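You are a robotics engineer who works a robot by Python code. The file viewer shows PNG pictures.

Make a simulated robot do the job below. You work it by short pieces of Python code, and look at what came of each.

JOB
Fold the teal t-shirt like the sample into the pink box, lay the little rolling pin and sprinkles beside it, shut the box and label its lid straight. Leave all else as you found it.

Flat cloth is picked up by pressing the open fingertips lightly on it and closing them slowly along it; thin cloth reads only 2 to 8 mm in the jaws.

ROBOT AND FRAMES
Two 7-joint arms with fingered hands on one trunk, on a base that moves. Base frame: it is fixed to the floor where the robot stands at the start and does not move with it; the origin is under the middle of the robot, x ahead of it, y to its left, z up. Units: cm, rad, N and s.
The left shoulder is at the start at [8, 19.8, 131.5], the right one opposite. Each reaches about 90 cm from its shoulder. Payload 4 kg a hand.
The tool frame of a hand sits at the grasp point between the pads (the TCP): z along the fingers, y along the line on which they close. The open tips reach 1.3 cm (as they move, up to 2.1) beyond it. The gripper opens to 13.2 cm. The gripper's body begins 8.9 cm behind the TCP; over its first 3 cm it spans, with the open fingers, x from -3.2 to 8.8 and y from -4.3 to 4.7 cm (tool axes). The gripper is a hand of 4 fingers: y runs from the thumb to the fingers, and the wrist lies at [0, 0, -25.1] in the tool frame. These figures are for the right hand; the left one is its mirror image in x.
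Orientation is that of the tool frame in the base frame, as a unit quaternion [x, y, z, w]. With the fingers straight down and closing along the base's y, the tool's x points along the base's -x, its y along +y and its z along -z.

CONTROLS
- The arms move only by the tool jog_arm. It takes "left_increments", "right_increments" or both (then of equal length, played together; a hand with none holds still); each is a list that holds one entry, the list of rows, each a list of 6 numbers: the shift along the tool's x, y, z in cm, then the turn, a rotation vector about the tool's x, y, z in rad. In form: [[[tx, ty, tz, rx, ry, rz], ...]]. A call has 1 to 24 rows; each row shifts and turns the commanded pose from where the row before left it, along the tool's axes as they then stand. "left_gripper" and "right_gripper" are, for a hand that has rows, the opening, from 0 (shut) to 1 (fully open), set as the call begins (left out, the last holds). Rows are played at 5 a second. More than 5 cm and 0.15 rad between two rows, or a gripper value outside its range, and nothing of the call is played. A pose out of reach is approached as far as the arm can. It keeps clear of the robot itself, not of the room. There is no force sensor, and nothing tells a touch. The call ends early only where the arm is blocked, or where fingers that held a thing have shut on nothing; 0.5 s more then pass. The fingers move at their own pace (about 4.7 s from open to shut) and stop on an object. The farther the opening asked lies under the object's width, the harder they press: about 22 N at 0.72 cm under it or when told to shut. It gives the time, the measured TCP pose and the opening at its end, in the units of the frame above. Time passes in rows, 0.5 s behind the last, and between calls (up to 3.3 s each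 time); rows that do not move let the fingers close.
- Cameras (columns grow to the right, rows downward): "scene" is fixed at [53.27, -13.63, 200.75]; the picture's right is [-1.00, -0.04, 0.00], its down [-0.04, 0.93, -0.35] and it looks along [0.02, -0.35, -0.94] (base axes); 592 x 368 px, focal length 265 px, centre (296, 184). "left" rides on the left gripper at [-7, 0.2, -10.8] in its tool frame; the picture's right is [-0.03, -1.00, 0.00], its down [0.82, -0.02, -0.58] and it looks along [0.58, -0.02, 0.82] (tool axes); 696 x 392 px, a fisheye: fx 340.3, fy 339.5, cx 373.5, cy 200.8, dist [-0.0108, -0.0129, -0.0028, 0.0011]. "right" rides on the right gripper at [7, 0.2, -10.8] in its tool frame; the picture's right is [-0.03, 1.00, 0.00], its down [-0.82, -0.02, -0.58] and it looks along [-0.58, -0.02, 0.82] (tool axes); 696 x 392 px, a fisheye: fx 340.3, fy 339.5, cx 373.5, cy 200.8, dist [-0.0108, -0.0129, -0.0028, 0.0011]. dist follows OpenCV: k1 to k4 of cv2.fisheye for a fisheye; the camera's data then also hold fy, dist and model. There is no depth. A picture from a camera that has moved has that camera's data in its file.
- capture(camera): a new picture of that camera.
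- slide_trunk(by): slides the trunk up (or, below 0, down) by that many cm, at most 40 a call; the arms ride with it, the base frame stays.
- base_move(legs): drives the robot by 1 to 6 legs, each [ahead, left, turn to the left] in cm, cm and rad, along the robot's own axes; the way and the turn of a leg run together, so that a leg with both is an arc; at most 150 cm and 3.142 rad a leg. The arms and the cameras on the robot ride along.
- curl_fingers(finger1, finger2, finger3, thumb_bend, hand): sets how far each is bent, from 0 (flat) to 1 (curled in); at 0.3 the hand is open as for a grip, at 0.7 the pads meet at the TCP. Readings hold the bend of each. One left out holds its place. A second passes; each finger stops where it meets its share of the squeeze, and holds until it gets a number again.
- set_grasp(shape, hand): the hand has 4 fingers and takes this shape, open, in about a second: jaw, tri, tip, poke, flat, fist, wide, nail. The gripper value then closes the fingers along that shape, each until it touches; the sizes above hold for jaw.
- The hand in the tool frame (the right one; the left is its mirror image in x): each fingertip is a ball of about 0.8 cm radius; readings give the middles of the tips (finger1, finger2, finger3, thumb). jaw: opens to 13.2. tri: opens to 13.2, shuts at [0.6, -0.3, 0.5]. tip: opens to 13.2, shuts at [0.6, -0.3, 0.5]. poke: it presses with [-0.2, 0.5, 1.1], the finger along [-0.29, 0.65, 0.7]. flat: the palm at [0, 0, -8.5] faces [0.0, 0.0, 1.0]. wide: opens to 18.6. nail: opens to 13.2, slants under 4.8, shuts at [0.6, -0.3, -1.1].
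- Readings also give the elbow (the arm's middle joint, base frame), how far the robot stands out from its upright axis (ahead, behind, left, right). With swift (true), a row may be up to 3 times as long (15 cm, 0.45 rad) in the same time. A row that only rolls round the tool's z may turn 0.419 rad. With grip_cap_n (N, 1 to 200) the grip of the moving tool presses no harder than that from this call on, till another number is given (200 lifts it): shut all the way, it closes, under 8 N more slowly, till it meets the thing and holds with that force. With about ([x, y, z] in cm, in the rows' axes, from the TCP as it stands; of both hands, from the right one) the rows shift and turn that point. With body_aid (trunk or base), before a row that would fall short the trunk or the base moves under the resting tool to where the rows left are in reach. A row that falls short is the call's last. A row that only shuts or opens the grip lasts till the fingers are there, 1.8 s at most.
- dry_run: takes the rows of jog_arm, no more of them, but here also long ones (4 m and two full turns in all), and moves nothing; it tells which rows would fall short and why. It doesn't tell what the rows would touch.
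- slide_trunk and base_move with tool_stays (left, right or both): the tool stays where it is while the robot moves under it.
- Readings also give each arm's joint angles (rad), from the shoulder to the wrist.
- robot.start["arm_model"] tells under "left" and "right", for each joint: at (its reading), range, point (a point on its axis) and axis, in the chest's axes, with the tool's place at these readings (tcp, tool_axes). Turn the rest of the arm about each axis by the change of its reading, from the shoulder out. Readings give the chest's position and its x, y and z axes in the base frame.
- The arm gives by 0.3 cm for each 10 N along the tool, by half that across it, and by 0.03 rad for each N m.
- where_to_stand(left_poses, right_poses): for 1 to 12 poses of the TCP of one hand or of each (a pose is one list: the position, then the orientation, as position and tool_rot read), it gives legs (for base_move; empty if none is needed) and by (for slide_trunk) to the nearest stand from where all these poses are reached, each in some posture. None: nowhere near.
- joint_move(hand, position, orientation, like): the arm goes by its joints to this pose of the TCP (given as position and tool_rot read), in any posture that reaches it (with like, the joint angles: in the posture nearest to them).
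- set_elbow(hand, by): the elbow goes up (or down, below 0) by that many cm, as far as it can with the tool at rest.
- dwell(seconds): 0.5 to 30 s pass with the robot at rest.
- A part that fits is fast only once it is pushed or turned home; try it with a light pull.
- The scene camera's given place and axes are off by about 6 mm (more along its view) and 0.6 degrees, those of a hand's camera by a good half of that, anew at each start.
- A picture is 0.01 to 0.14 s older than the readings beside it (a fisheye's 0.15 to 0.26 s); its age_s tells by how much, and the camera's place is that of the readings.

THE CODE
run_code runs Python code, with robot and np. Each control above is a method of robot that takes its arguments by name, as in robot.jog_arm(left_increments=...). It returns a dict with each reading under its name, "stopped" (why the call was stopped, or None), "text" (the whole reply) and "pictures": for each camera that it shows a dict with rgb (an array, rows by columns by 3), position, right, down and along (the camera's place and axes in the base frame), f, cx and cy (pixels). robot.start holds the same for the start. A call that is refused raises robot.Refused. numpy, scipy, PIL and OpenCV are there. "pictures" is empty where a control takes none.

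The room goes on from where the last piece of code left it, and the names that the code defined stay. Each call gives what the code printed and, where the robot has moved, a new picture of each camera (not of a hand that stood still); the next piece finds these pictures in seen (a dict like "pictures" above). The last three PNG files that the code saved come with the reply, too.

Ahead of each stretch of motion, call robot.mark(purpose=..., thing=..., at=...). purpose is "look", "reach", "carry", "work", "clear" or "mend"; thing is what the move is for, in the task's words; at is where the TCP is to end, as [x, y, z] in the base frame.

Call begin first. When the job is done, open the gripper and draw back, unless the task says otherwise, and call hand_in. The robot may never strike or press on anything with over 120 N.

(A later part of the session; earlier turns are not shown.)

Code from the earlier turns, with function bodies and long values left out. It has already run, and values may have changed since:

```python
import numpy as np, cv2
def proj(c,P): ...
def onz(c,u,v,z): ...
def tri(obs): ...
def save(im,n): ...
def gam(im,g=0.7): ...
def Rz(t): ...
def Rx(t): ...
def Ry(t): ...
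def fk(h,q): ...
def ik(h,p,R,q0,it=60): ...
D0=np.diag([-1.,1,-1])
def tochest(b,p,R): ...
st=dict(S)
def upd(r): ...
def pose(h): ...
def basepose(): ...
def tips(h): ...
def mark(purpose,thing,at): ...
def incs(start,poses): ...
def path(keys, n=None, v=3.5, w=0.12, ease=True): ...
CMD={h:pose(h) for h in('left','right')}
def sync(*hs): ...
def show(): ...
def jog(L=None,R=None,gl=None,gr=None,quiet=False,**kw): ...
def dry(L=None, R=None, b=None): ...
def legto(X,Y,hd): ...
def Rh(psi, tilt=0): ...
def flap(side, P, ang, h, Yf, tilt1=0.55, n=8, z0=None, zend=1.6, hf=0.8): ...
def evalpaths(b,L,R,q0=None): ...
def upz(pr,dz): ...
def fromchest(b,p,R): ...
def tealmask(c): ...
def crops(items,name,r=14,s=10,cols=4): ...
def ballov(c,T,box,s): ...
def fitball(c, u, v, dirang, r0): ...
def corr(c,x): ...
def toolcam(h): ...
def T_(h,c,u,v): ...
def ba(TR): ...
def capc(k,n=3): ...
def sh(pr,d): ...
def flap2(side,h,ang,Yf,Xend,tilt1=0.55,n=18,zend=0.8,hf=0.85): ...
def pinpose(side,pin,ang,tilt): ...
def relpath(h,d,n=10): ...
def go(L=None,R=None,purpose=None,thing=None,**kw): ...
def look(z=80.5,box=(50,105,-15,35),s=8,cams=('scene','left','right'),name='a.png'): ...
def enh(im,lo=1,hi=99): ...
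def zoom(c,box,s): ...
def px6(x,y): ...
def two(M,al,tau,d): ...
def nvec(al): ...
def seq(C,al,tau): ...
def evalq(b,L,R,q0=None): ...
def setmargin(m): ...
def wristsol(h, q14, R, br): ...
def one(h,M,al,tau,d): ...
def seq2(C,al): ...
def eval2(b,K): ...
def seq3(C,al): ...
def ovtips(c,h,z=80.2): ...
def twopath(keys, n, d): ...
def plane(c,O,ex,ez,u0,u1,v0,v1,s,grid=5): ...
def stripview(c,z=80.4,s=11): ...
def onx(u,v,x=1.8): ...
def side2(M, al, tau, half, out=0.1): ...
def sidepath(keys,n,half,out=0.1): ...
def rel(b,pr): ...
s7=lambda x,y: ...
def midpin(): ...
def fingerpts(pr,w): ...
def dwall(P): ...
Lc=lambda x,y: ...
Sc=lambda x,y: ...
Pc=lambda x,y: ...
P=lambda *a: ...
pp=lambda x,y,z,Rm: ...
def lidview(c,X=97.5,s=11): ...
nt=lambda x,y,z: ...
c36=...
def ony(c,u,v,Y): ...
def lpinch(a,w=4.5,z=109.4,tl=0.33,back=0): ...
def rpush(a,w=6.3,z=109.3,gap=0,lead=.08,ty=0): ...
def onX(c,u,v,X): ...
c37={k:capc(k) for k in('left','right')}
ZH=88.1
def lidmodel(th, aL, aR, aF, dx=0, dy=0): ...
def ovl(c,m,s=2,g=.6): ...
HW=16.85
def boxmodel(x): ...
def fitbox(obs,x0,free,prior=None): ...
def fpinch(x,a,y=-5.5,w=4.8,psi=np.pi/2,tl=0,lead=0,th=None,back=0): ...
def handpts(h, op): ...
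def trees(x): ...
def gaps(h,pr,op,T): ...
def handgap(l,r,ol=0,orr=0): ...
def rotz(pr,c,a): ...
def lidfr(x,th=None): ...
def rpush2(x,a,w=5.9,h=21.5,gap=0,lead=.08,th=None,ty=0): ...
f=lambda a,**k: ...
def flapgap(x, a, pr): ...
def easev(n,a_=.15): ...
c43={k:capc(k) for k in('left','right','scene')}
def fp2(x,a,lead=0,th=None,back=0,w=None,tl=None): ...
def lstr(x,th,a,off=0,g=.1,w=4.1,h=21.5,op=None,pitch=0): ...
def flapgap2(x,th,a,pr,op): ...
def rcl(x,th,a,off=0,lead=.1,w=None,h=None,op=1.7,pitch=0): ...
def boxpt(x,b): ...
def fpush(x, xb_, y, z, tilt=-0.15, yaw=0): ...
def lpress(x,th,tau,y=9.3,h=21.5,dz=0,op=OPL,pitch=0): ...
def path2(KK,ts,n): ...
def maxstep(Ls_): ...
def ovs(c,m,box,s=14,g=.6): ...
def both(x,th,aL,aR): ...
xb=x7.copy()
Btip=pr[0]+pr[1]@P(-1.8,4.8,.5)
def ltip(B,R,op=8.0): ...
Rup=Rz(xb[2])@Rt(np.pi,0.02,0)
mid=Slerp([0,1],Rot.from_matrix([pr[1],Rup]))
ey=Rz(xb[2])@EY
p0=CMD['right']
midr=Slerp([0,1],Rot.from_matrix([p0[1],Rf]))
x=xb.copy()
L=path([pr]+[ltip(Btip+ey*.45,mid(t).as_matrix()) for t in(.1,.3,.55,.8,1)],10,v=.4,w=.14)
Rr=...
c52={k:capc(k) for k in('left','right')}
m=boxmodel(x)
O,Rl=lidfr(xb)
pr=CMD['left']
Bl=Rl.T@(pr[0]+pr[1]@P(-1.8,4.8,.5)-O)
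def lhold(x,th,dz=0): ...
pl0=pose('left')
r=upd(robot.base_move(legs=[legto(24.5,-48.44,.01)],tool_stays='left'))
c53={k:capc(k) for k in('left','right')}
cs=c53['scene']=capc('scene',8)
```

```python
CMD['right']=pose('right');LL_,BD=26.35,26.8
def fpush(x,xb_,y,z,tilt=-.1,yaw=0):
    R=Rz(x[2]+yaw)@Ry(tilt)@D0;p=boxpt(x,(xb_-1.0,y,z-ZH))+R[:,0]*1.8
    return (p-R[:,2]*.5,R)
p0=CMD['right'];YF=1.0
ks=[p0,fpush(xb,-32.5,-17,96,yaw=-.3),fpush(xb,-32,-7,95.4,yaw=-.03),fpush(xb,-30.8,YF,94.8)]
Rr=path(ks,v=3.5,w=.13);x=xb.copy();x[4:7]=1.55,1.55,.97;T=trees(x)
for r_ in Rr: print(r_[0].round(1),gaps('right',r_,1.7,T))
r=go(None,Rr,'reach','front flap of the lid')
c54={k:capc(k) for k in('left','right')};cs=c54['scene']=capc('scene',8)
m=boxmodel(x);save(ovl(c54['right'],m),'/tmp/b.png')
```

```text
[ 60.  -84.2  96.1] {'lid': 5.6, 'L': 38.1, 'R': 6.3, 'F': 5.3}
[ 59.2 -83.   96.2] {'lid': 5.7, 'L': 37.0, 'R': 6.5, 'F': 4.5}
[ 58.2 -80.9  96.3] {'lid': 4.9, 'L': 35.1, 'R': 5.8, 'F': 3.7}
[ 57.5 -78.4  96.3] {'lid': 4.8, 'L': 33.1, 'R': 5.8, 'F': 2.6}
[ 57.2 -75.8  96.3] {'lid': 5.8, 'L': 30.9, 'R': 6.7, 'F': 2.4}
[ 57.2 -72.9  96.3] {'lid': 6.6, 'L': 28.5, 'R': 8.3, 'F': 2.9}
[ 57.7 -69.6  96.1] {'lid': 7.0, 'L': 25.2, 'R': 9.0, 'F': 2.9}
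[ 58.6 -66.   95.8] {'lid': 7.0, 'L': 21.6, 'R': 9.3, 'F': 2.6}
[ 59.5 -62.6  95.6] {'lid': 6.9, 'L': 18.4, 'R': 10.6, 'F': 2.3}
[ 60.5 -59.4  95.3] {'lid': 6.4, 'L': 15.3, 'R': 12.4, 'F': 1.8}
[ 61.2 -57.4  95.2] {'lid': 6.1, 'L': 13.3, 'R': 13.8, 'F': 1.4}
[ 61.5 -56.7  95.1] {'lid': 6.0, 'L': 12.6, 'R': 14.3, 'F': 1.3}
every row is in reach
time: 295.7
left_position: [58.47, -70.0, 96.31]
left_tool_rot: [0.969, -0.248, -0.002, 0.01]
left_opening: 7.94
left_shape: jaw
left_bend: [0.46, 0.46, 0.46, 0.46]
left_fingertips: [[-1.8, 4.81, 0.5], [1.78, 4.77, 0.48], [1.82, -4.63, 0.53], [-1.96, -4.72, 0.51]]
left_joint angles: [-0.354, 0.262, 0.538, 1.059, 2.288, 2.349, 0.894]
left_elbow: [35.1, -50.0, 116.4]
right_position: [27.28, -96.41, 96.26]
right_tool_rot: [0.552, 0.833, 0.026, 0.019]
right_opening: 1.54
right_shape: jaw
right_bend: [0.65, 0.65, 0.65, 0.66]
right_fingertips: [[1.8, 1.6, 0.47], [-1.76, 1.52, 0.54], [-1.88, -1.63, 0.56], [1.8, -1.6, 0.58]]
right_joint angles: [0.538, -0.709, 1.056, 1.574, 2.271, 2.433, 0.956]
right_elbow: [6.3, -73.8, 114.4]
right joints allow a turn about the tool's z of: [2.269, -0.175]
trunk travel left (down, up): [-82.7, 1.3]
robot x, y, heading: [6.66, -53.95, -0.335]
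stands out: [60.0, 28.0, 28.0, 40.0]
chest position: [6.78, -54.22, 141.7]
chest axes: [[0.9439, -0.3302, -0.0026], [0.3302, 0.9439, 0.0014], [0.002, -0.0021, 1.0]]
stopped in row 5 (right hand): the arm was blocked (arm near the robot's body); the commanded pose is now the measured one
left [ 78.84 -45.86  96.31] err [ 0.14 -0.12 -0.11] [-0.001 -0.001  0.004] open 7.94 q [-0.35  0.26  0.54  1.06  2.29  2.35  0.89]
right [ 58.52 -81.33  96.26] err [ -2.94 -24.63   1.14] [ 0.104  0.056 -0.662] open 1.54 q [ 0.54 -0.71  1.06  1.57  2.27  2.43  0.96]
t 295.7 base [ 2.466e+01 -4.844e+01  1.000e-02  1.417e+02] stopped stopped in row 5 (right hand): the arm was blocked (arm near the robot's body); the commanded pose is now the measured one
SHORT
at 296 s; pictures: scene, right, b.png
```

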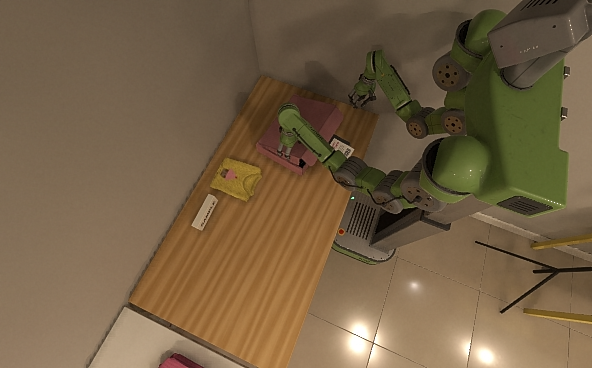

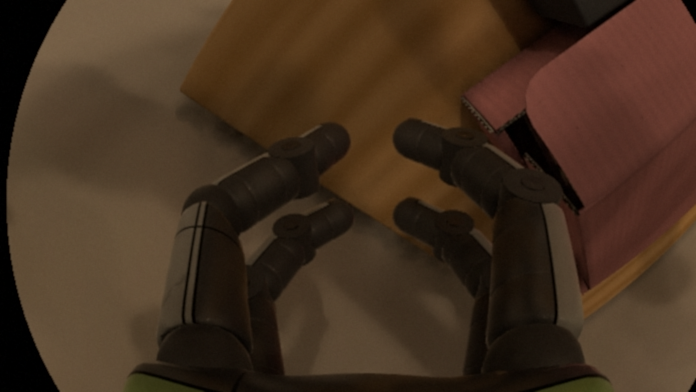

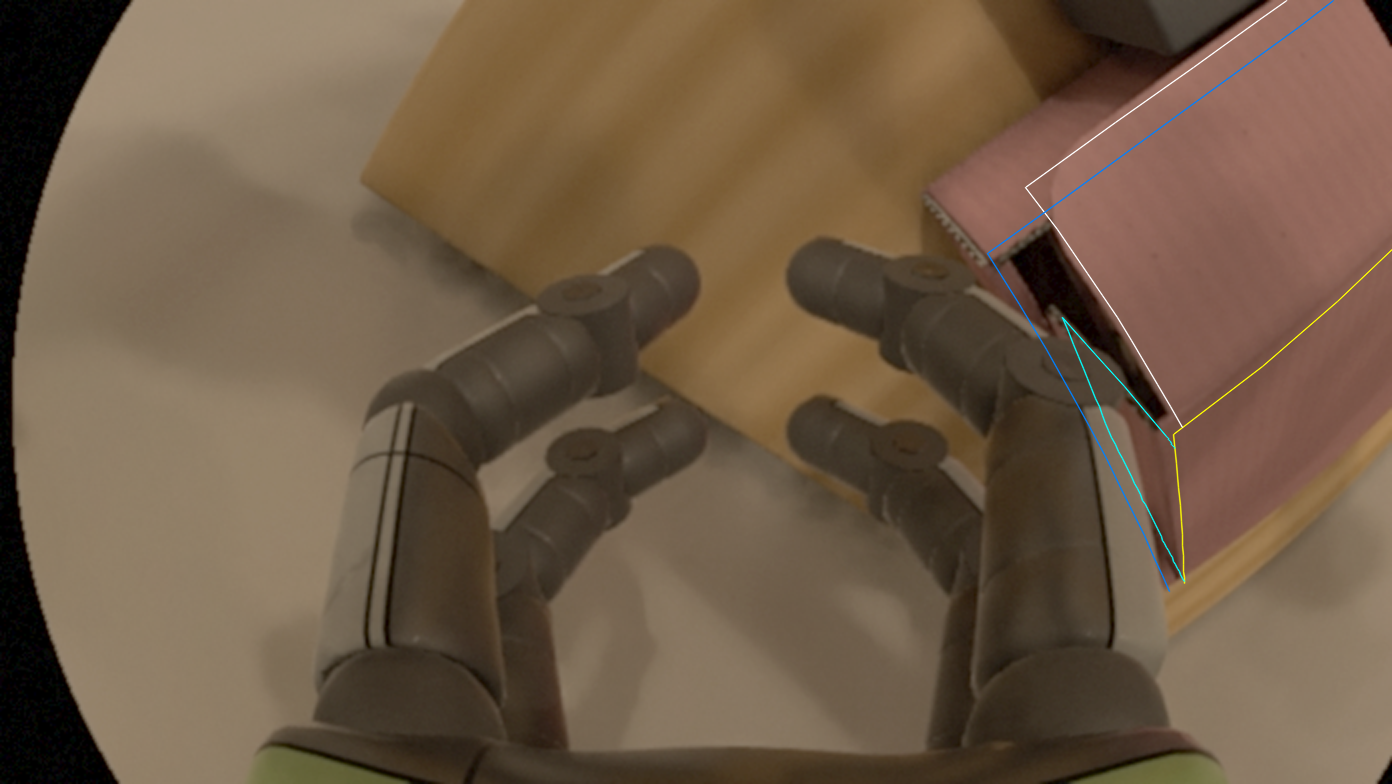

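```python
def elb(b,h,prs,q=None):
    q=np.array(st[h+'_joint angles']) if q is None else q;out=[]
    for pr in prs:
        q,e=ik(h,*tochest(b,*pr),q,60);pts=fk(h,q)[2];out.append((pts[3].round(0),q.round(2),round(e,2)))
    return out
b=basepose();print(fk('right',np.array(st['right_joint angles']))[2][3].round(1))
tg=[fpush(xb,-29,-19,99,yaw=-.5),fpush(xb,-29.5,-8,98,yaw=-.15),fpush(xb,-30.8,YF,94.8),fpush(xb,-25.6,YF,91.4),fpush(xb,-25.6,YF,89.4)]
for bb in[b,b+[-6,0,0,0],b+[-9,0,0,-5]]:
    print(bb.round(1))
    for o in elb(bb,'right',tg):print('  ',*o)
    r=dry([CMD['left']]*3+[lhold(xb,1.35),lhold(xb,1.58)],tg,b=bb)
```

```text
[  6.3 -18.7 -27.3]
Traceback (most recent call last):
  File "code138", line 9, in <module>
    for bb in[b,b+[-6,0,0,0],b+[-9,0,0,-5]]:
                ~^~~~~~~~~~~
TypeError: can only concatenate tuple (not "list") to tuple
at 296 s; pictures: none, as the robot has not moved
```

```python
b=np.array(basepose())
for bb in[b,b+[-6,0,0,0],b+[-9,0,0,-5]]:
    print(bb.round(1))
    for o in elb(bb,'right',tg):print('  ',*o)
    r=dry([CMD['left']]*3+[lhold(xb,1.35),lhold(xb,1.58)],tg,b=bb)
```

```text
[ 24.7 -48.4   0.  141.7]
   [  5. -19. -27.] [ 0.26 -0.77  1.11  1.66  2.16  2.45  1.03] 0.0
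   [  5. -20. -27.] [-0.11 -0.76  1.07  1.67  2.18  2.41  1.07] 0.0
   [  7. -20. -29.] [-0.41 -0.62  0.93  1.61  2.23  2.32  1.28] 0.0
   [ 11. -19. -29.] [-0.32 -0.42  0.81  1.45  2.33  2.17  1.29] 0.0
   [ 10. -19. -30.] [-0.32 -0.4   0.75  1.43  2.38  2.1   1.34] 0.0
every row is in reach
[ 18.7 -48.4   0.  141.7]
   [ 11. -20. -27.] [ 0.21 -0.55  1.1   1.45  2.14  2.46  1.06] 0.0
   [ 11. -19. -27.] [-0.09 -0.54  1.06  1.45  2.18  2.41  1.04] 0.0
   [ 12. -18. -28.] [-0.33 -0.42  0.92  1.41  2.25  2.3   1.22] 0.0
   [ 16. -17. -29.] [-0.27 -0.21  0.77  1.26  2.36  2.13  1.27] 0.0
   [ 16. -17. -29.] [-0.27 -0.19  0.71  1.24  2.41  2.06  1.31] 0.0
every row is in reach
[ 15.7 -48.4   0.  136.7]
   [ 15. -21. -24.] [ 0.19 -0.48  1.28  1.27  2.01  2.63  0.94] 0.0
   [ 15. -19. -24.] [-0.08 -0.47  1.24  1.28  2.06  2.58  0.91] 0.0
   [ 15. -17. -26.] [-0.31 -0.35  1.06  1.29  2.13  2.47  1.07] 0.0
   [ 19. -17. -27.] [-0.25 -0.12  0.86  1.18  2.27  2.29  1.14] 0.0
   [ 19. -17. -27.] [-0.25 -0.11  0.8   1.18  2.31  2.22  1.19] 0.0
every row is in reach
at 296 s; pictures: scene
```

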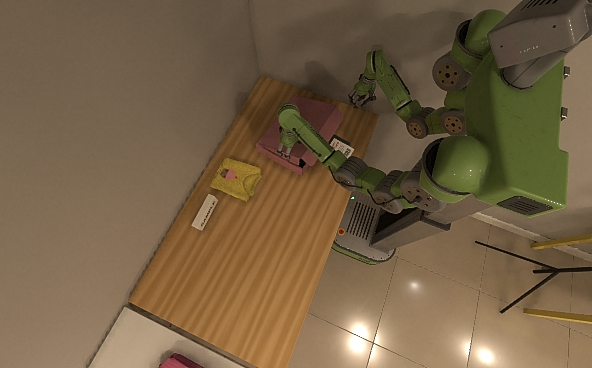

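```python
bb=b+[-7,0,0,0];rr=dry([CMD['left']]*3+[lhold(xb,1.35),lhold(xb,1.6)],tg,b=bb)
if 'every row' in rr['text']:
    mark('reach','front flap of the lid',CMD['right'][0]);pl0=pose('left')
    r=upd(robot.base_move(legs=[legto(17.6,-48.44,.01)],tool_stays='both'));print(r['stopped']);show()
    p0=CMD['right'];ks=[p0,fpush(xb,-31.5,-14,96.3,yaw=-.3),fpush(xb,-31.3,-6,95.6,yaw=-.05),fpush(xb,-30.8,YF,94.8)]
    Rr=path(ks,v=3.2,w=.13)
    print([gaps('right',r_,1.7,T)['F'] for r_ in Rr])
    if not r['stopped']:
        r=go(None,Rr,'reach','front flap of the lid')
c54={k:capc(k) for k in('left','right')};cs=c54['scene']=capc('scene',8)
m=boxmodel(x);save(ovl(c54['left'],m),'/tmp/a.png');save(ovl(c54['right'],m),'/tmp/b.png')
```

```text
every row is in reach
None
left [ 78.81 -45.78  96.42] err [-0.03  0.08  0.11] [ 0.    -0.    -0.002] open 7.94 q [-0.31  0.6   0.31  0.8   2.43  2.13  0.99]
right [ 58.59 -81.26  96.34] err [0.07 0.07 0.08] [-0.002 -0.001 -0.005] open 1.54 q [ 0.43 -0.45  1.    1.38  2.26  2.44  1.06]
t 297.6 base [ 17.77 -48.55   0.   141.71] stopped None
[3.4, 2.1, 1.9, 2.3, 2.5, 2.4, 2.1, 1.8, 1.4, 1.3]
every row is in reach
left [ 78.9  -45.75  96.36] err [0.06 0.12 0.05] [ 0.    -0.    -0.002] open 7.94 q [-0.31  0.6   0.32  0.81  2.43  2.13  0.99]
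right [ 61.72 -56.67  95.06] err [ 0.26  0.03 -0.06] [-0.001  0.005 -0.005] open 1.54 q [-0.34 -0.36  0.87  1.41  2.24  2.32  1.21]
t 300.8 base [ 17.8  -48.55   0.   141.71] stopped None
at 301 s; pictures: scene, right, a.png, b.png
```

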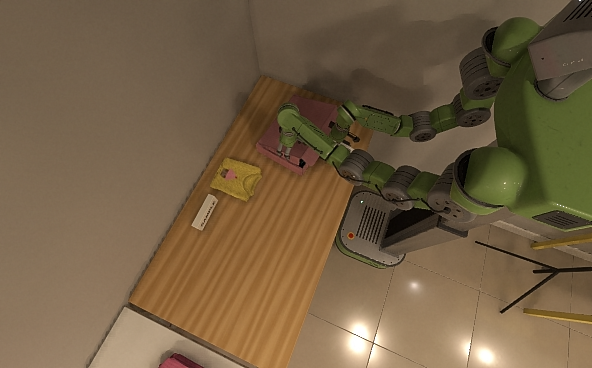

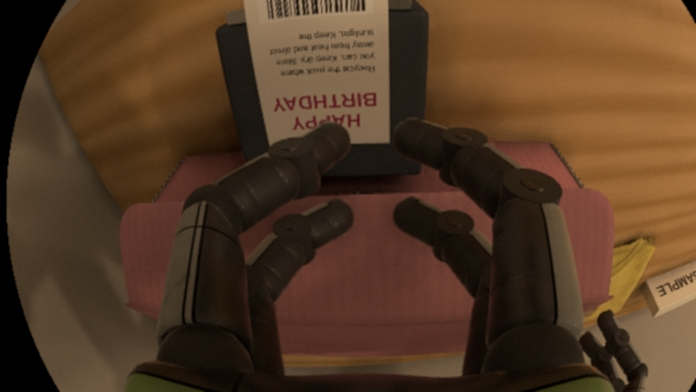

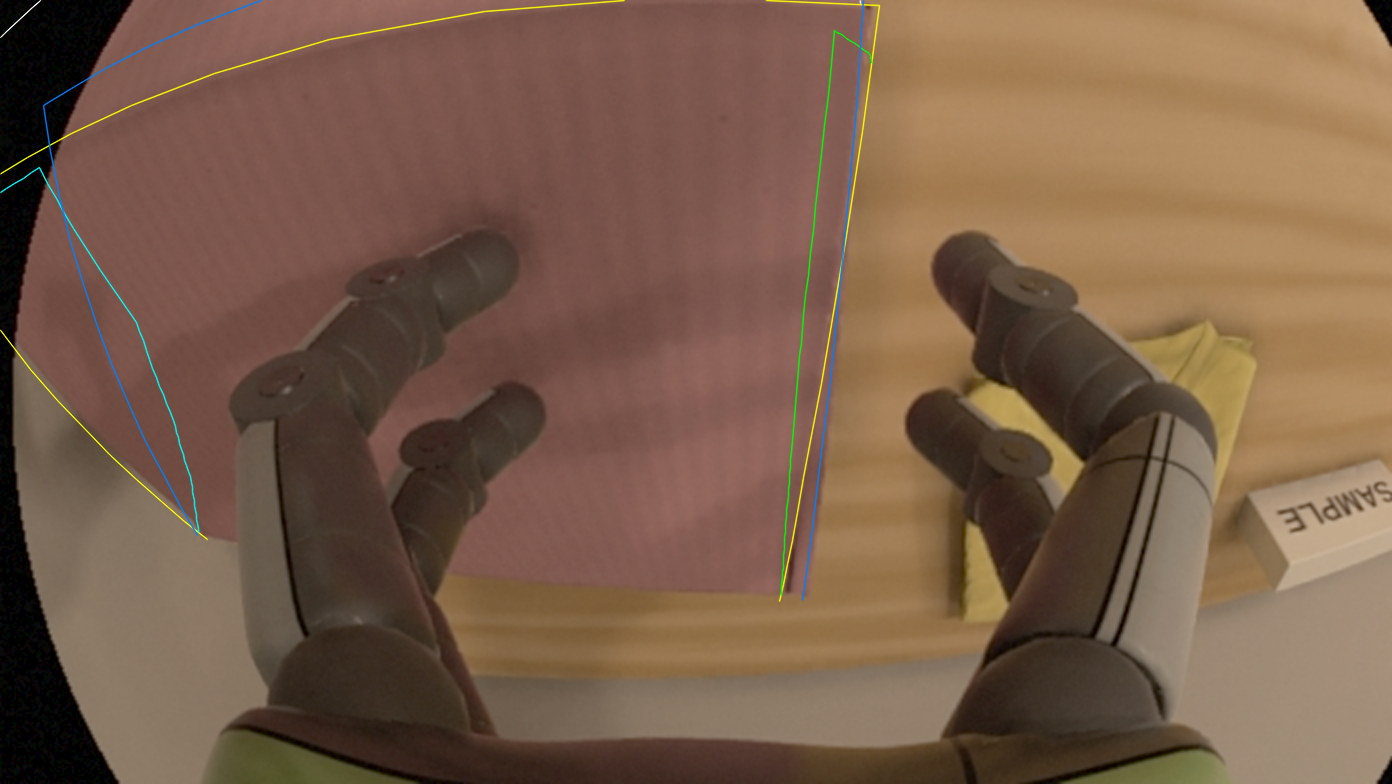

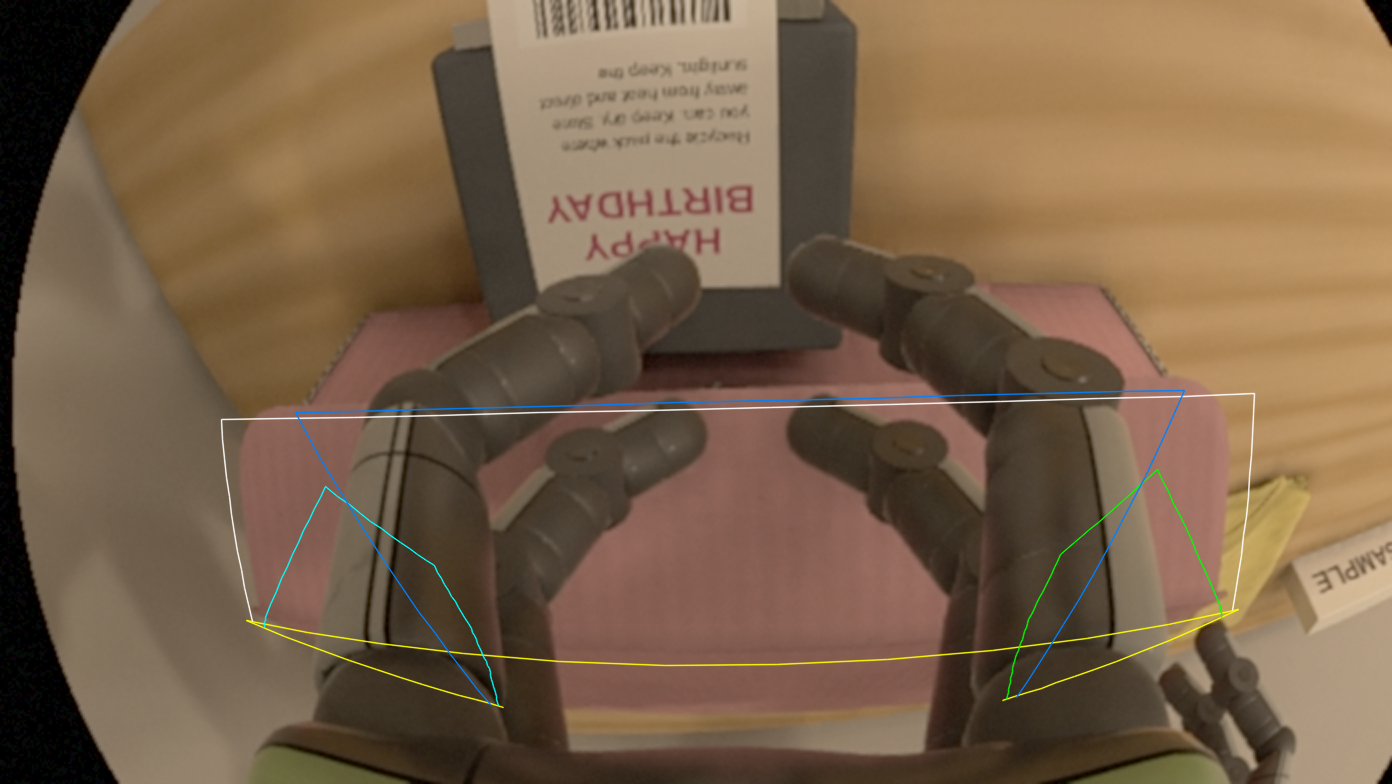

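```python
cr=c54['right'];c3_=c43['right'];cA=c37['left'];cB=c36['left']
save(np.hstack([zoom(c3_,(40,0,180,120),5),zoom(cA,(60,60,200,180),5)]),'/tmp/a.png')
print('far left',tri([(cr,781/2-.25,287/2-.25),(c3_,211/2-.25,26/2-.25)]))
print('far right',tri([(cr,538/2-.25,290/2-.25),(c3_,252/2-.25,130/2-.25)]))
print('disp far right',tri([(cr,500/2,355/2),(c3_,296/2,128/2)]))
print('disp near right',tri([(cr,433/2,62/2),(c3_,186/2,198/2)]))
```

```text
far left (array([ 64.17, -56.22,  87.59]), [np.float64(0.07), np.float64(0.07)])
far right (array([ 62.7 , -63.68,  87.63]), [np.float64(0.02), np.float64(0.02)])
disp far right (array([ 65.1 , -65.96,  87.4 ]), [np.float64(0.18), np.float64(0.18)])
disp near right (array([ 55.  , -63.48,  88.15]), [np.float64(0.49), np.float64(0.49)])
at 301 s; pictures: a.png
```

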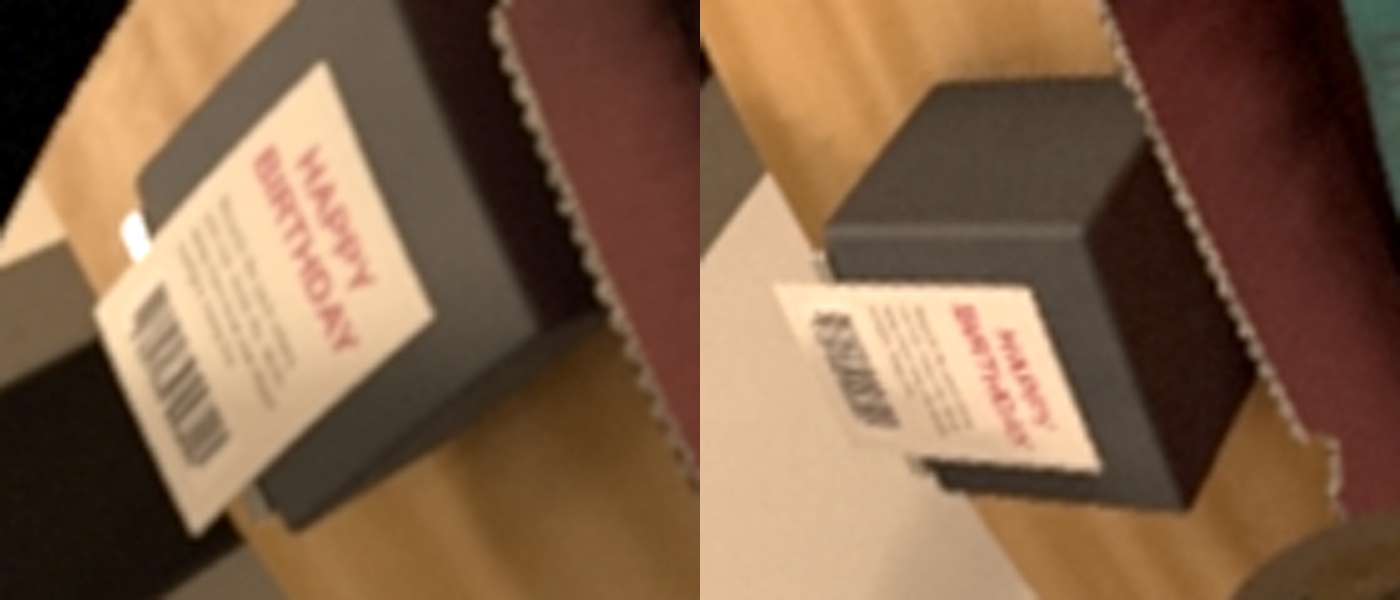

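```python
CMD['right']=pose('right')
ks=[CMD['right']]+[fpush(xb,a,YF,z) for a,z in[(-28.9,94.0),(-27.5,92.4),(-26.3,91.6),(-25.5,91.3)]]
Rr=path(ks,8)
r=go(None,Rr,'work','front flap of the lid')
c55={k:capc(k) for k in('left','right')};cs=c55['scene']=capc('scene',8)
x[6]=1.8;m=boxmodel(x);save(ovl(c55['left'],m),'/tmp/a.png');save(ovl(c55['right'],m),'/tmp/b.png');save(ovs(cs,m,(245,85,365,185),9),'/tmp/c.png')
```

```text
every row is in reach
left [ 78.87 -45.73  96.37] err [0.04 0.13 0.06] [-0.002 -0.002 -0.002] open 7.94 q [-0.31  0.6   0.32  0.81  2.43  2.13  0.99]
right [ 66.67 -57.55  91.69] err [-0.02 -0.03  0.07] [ 0.003 -0.003 -0.003] open 1.5 q [-0.27 -0.16  0.72  1.27  2.36  2.14  1.26]
t 302.7 base [ 17.8  -48.55   0.   141.71] stopped None
at 303 s; pictures: scene, right, a.png, b.png, c.png
```

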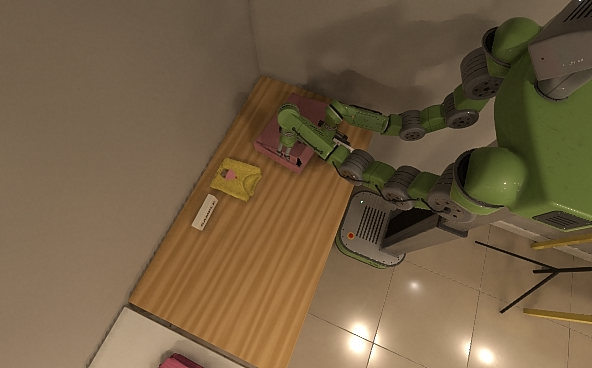

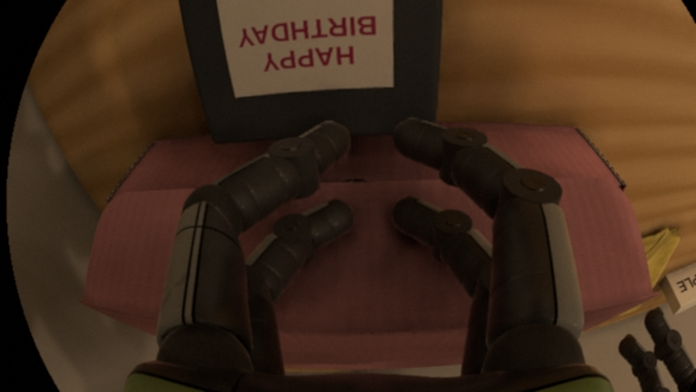

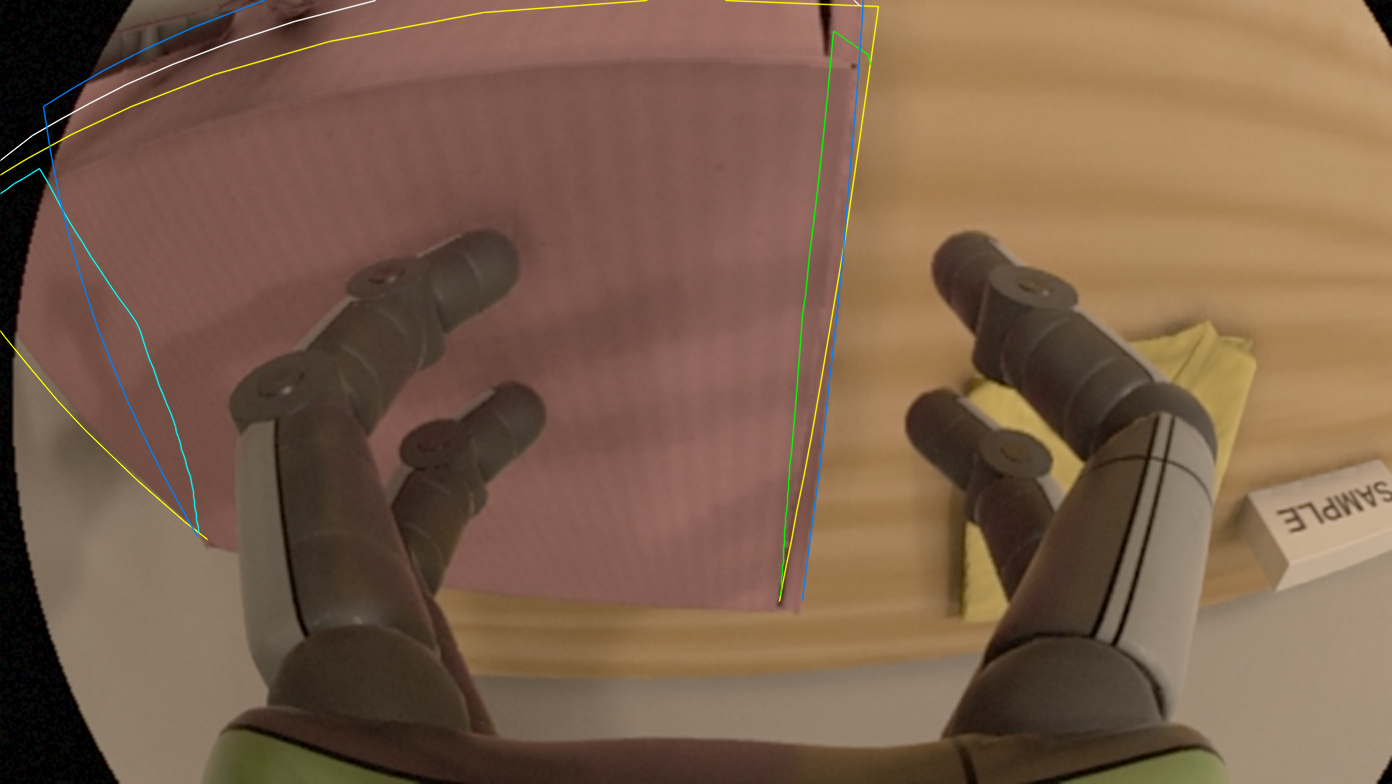

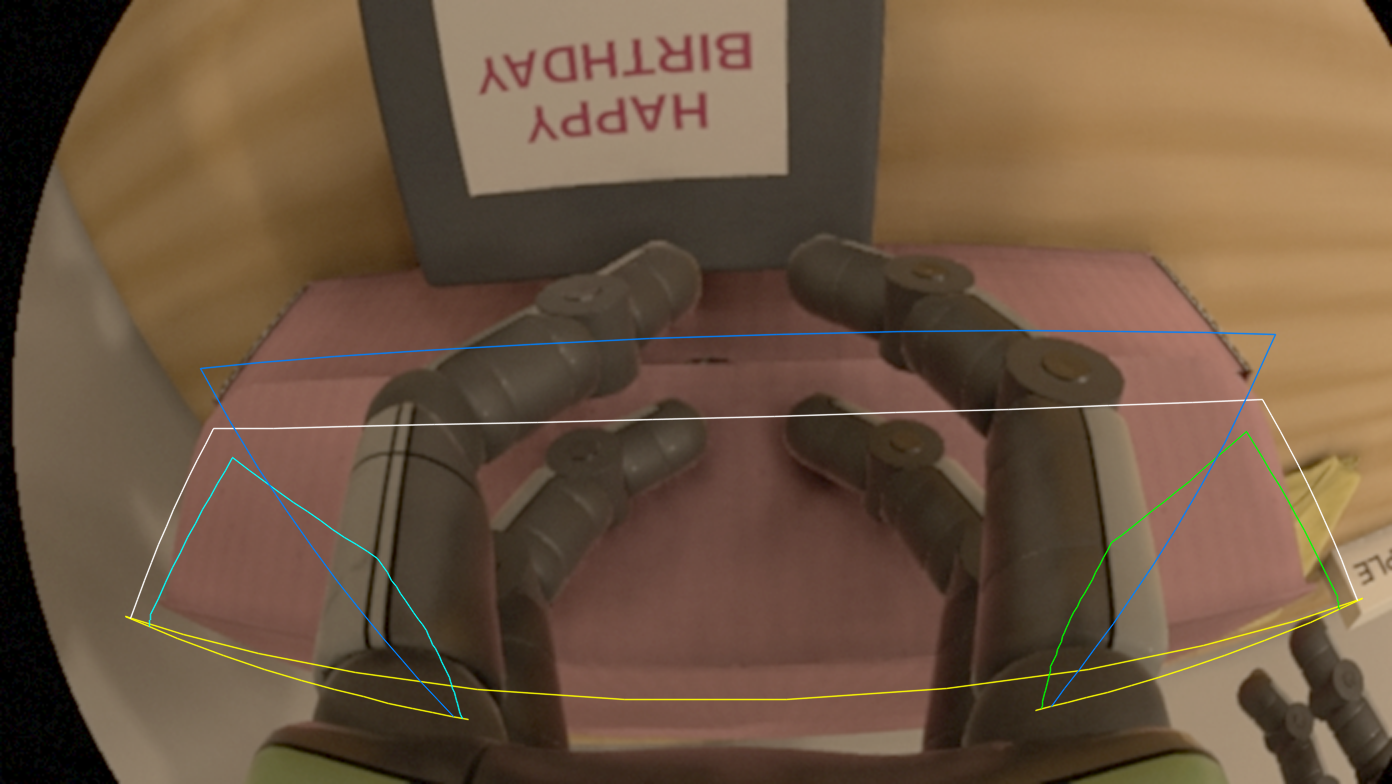

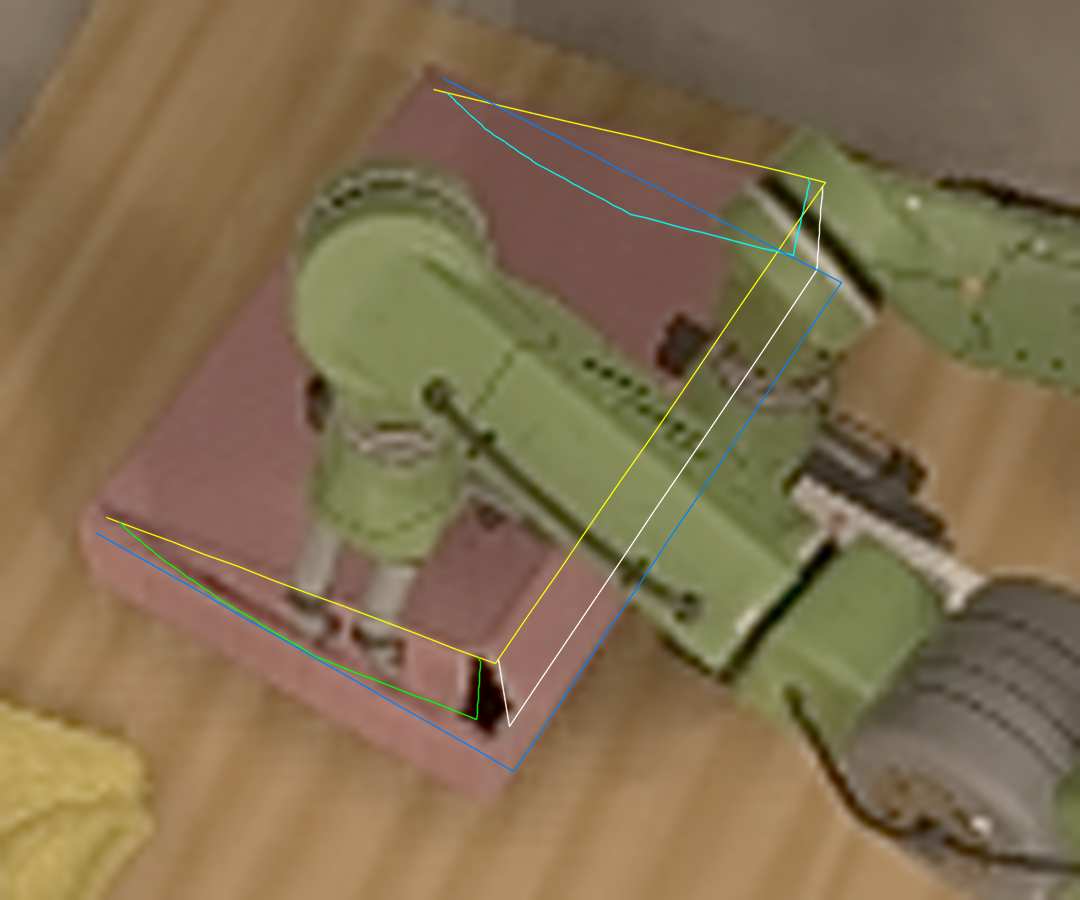

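```python
cl,cr=c55['left'],c55['right'];FL=7.4
_bm=boxmodel
def boxmodel(x):
    out=_bm(x);X0,Y0,yaw,th,aL,aR,aF=x[:7];pit=x[7]
    Rb=Rz(yaw)@Ry(-pit);O=P(X0,Y0,ZH+BD*np.sin(pit));Rl=Rb@Ry(-th);f=lambda v:O+Rl@np.array(v,float);g=lambda v:O+Rb@np.array(v,float)
    out['F']=[f((-w*np.sin(aF),y,LL_+w*np.cos(aF))) for w,y in[(0,HW-.6),(FL,HW-.6),(FL,-HW+.6),(0,-HW+.6)]]
    out['bot']=[g((-BD-.1,17.9,-.1)),g((-BD-.1,17.9,-8.1)),g((-BD-.1,-17.9,-8.1)),g((-BD-.1,-17.9,-.1))]
    return out
def ovl(c,m,s=2,g=.6):
    im=cv2.resize(gam(c['rgb'],g),None,fx=s,fy=s,interpolation=cv2.INTER_CUBIC)
    for k,pl in m.items():
        pl=np.array(pl);q=np.vstack([np.linspace(pl[i],pl[i+1],20) for i in range(len(pl)-1)]);uv=(proj(c,q)+.5)*s-.5
        cv2.polylines(im,[uv.round().astype(np.int32)],False,{'lid':(255,255,0),'L':(0,255,0),'R':(0,255,255),'F':(255,255,255)}.get(k,(0,128,255)),1,cv2.LINE_AA)
    return im
obs=[(cl,'lid',1,856/2,66/2),(cl,'lid',(1,2),400/2,88/2),(cl,'rim',0,800/2,610/2),(cl,'lid',3,207/2,545/2),
(cr,'lid',(1,2),740/2,662/2),(cr,'lid',2,160/2,603/2),(cr,'lid',1,1315/2,592/2),(cr,'F',(1,2),780/2,361/2),(cr,'F',(1,2),300/2,380/2),(cr,'bot',0,1250/2,375/2),(cr,'bot',1,1152/2,255/2),(cr,'bot',2,310/2,283/2),
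(cs,'rim',3,245+432/9-.5,85+66/9-.5)]
x8=fitbox(obs,x,[0,1,2,3,6]);x8b=fitbox(obs,x,[0,1,2,3,6,7])
m=boxmodel(x8);save(ovl(cl,m),'/tmp/a.png');save(ovl(cr,m),'/tmp/b.png');save(zoom(cr,(80,120,660,230),2.4),'/tmp/c.png')
O,Rl=lidfr(x8);Rb=Rz(x8[2])
print('tip',(Rb.T@(m['F'][1]-O)).round(2),'crease',(Rb.T@(m['F'][0]-O)).round(2))
pr=pose('left');print([(Rl.T@(pr[0]+pr[1]@np.array(t)-O)).round(2) for t in st['left_fingertips']])
pr=pose('right');print([(Rb.T@(pr[0]+pr[1]@np.array(t)-O)).round(2) for t in st['right_fingertips']])
```

```text
fit [ 96.148 -63.42   -0.16    1.286   1.55    1.55    1.468   0.   ] res [-2.1  3.3 -0.8 -3.3  5.6  4.1  5.7  1.5  0.4 -0.8  0.9 -2.6 -0.   0.
  2.5 -1.2  1.5 -1.6  0.1 -1.7 -1.  -0.2]
fit [ 9.6124e+01 -6.3411e+01 -1.6000e-01  1.2860e+00  1.5500e+00  1.5500e+00
  1.4730e+00 -6.0000e-03] res [-2.1  3.6 -0.5 -3.3  4.1  4.6  4.7  1.4  0.7 -0.8  0.7 -2.7 -0.   0.
  2.6 -1.5  1.7 -2.3 -0.1 -2.3 -1.  -0. ]
tip [-28.08  16.25   0.54] crease [-25.29  16.25   7.4 ]
[array([ 1.48,  9.87, 22.99]), array([ 2.51,  9.93, 19.56]), array([ 2.26, 19.33, 19.5 ]), array([ 1.21, 19.4 , 23.13])]
[array([-31.78,   2.69,   2.94]), array([-28.16,   2.74,   3.15]), array([-28.11,  -0.54,   3.22]), array([-31.76,  -0.51,   2.82])]
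at 303 s; pictures: a.png, b.png, c.png
```

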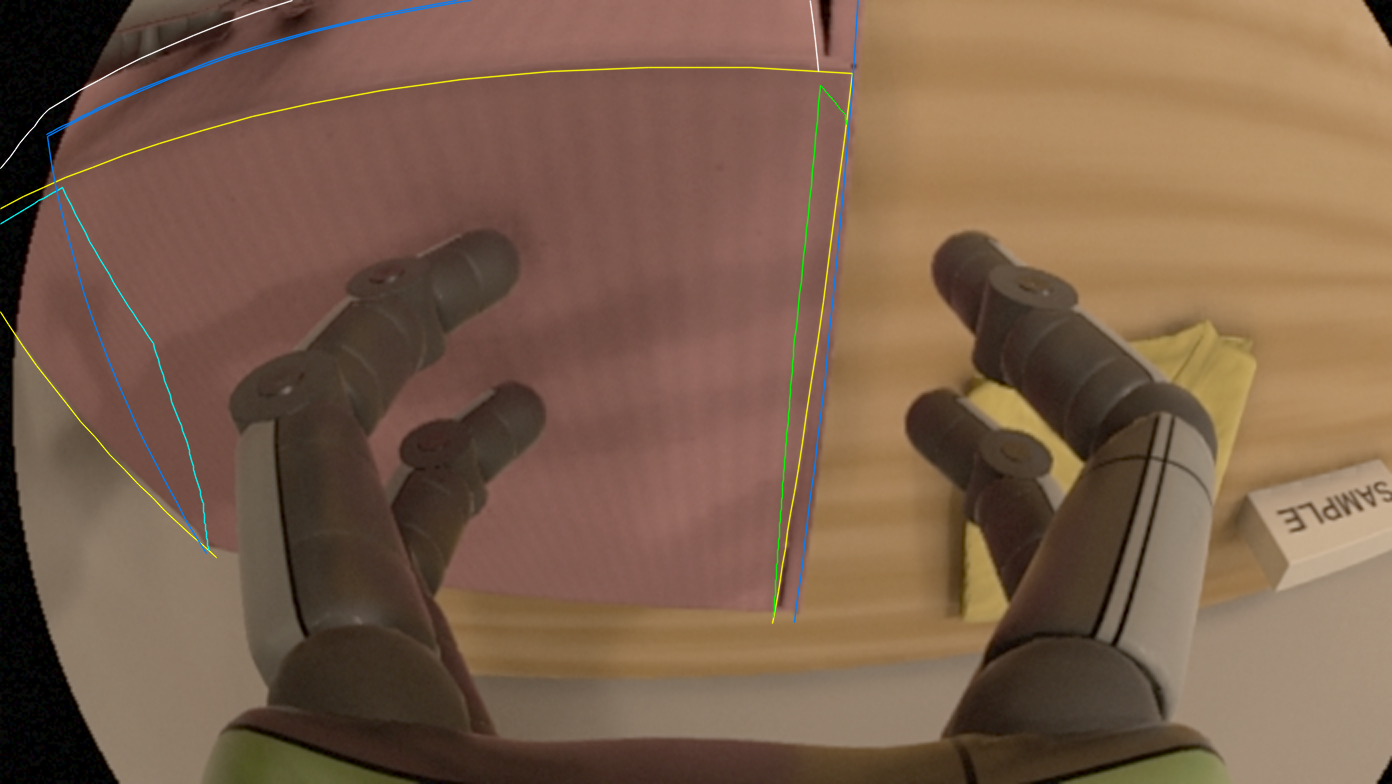

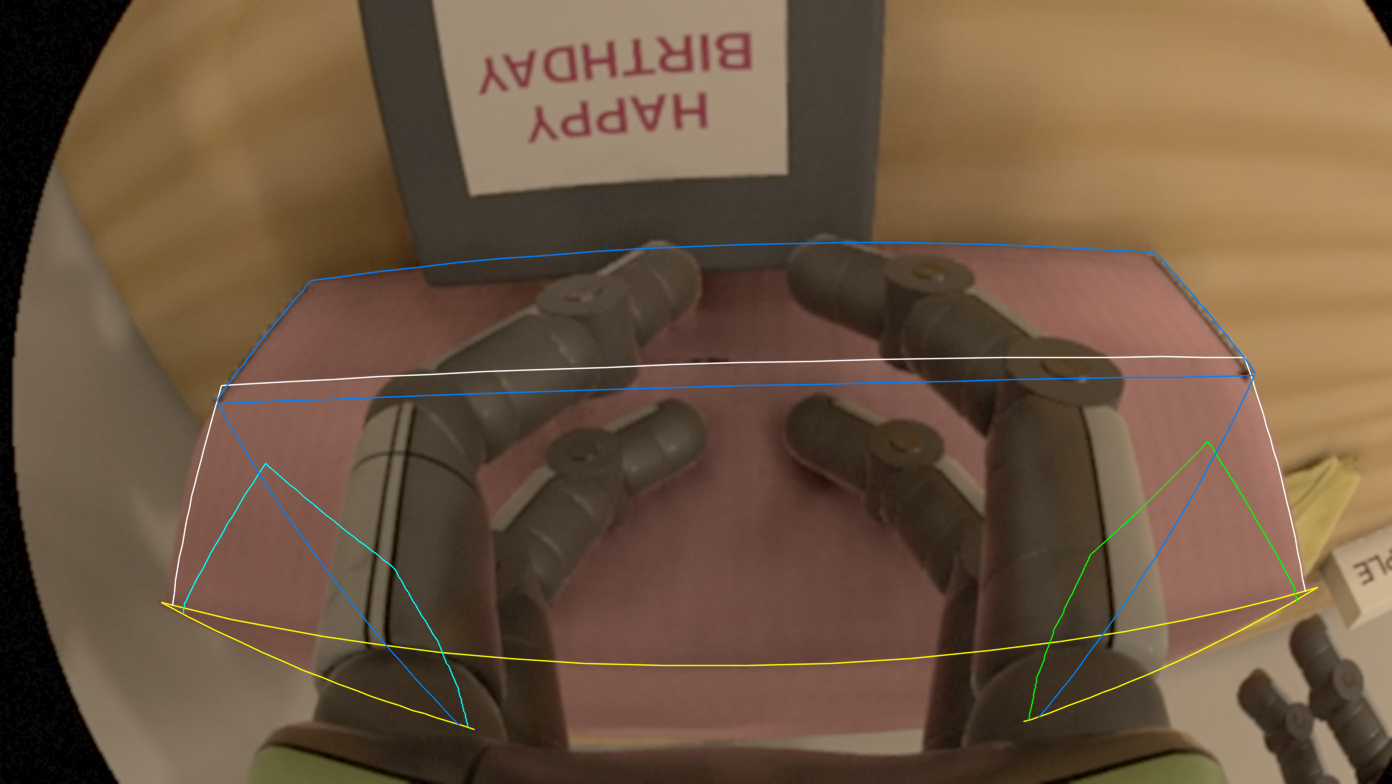

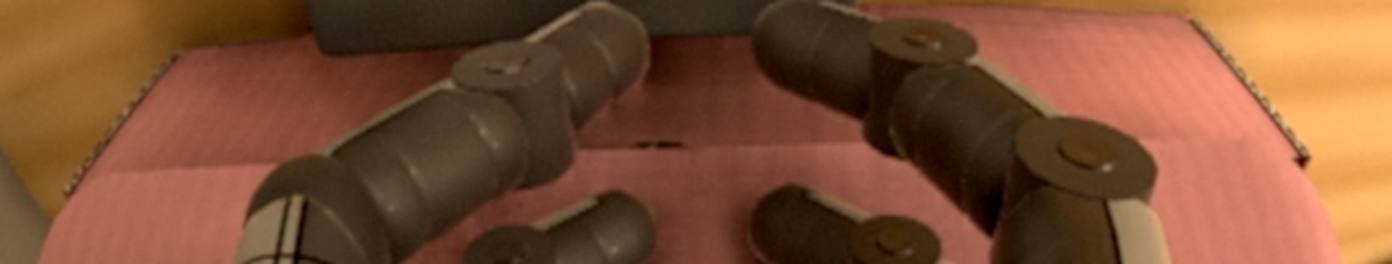

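```python
xb=x8.copy();O,Rl=lidfr(xb);Rb=Rz(xb[2]);pr=CMD['right']
cur=Rb.T@(pr[0]+pr[1]@P(-1.8,0,.5)-O);print(cur.round(2))
mv=lambda bx,bz:sh(pr,Rb@P(bx-cur[0],0,bz-cur[2]))
Rr=path([pr,mv(-28.0,3.85),mv(-27.3,4.1),mv(-26.4,4.2)],7)
r=go(None,Rr,'work','front flap of the lid')
c56={k:capc(k) for k in('left','right')};cs=c56['scene']=capc('scene',8)
x=xb.copy();x[3]=1.255;x[6]=1.8;m=boxmodel(x);save(ovl(c56['left'],m),'/tmp/a.png');save(ovl(c56['right'],m),'/tmp/b.png');save(zoom(c56['right'],(80,120,660,260),2.4),'/tmp/c.png')
```

```text
[-28.17   1.13   3.2 ]
every row is in reach
left [ 78.92 -45.74  96.46] err [0.08 0.13 0.15] [-0.004 -0.     0.   ] open 7.97 q [-0.31  0.6   0.32  0.81  2.43  2.13  0.99]
right [ 68.33 -57.82  92.67] err [-0.11 -0.02  0.05] [-0.003 -0.002  0.   ] open 1.41 q [-0.26 -0.11  0.72  1.22  2.34  2.16  1.23]
t 304.6 base [ 17.8  -48.55   0.   141.71] stopped None
at 305 s; pictures: scene, right, a.png, b.png, c.png
```

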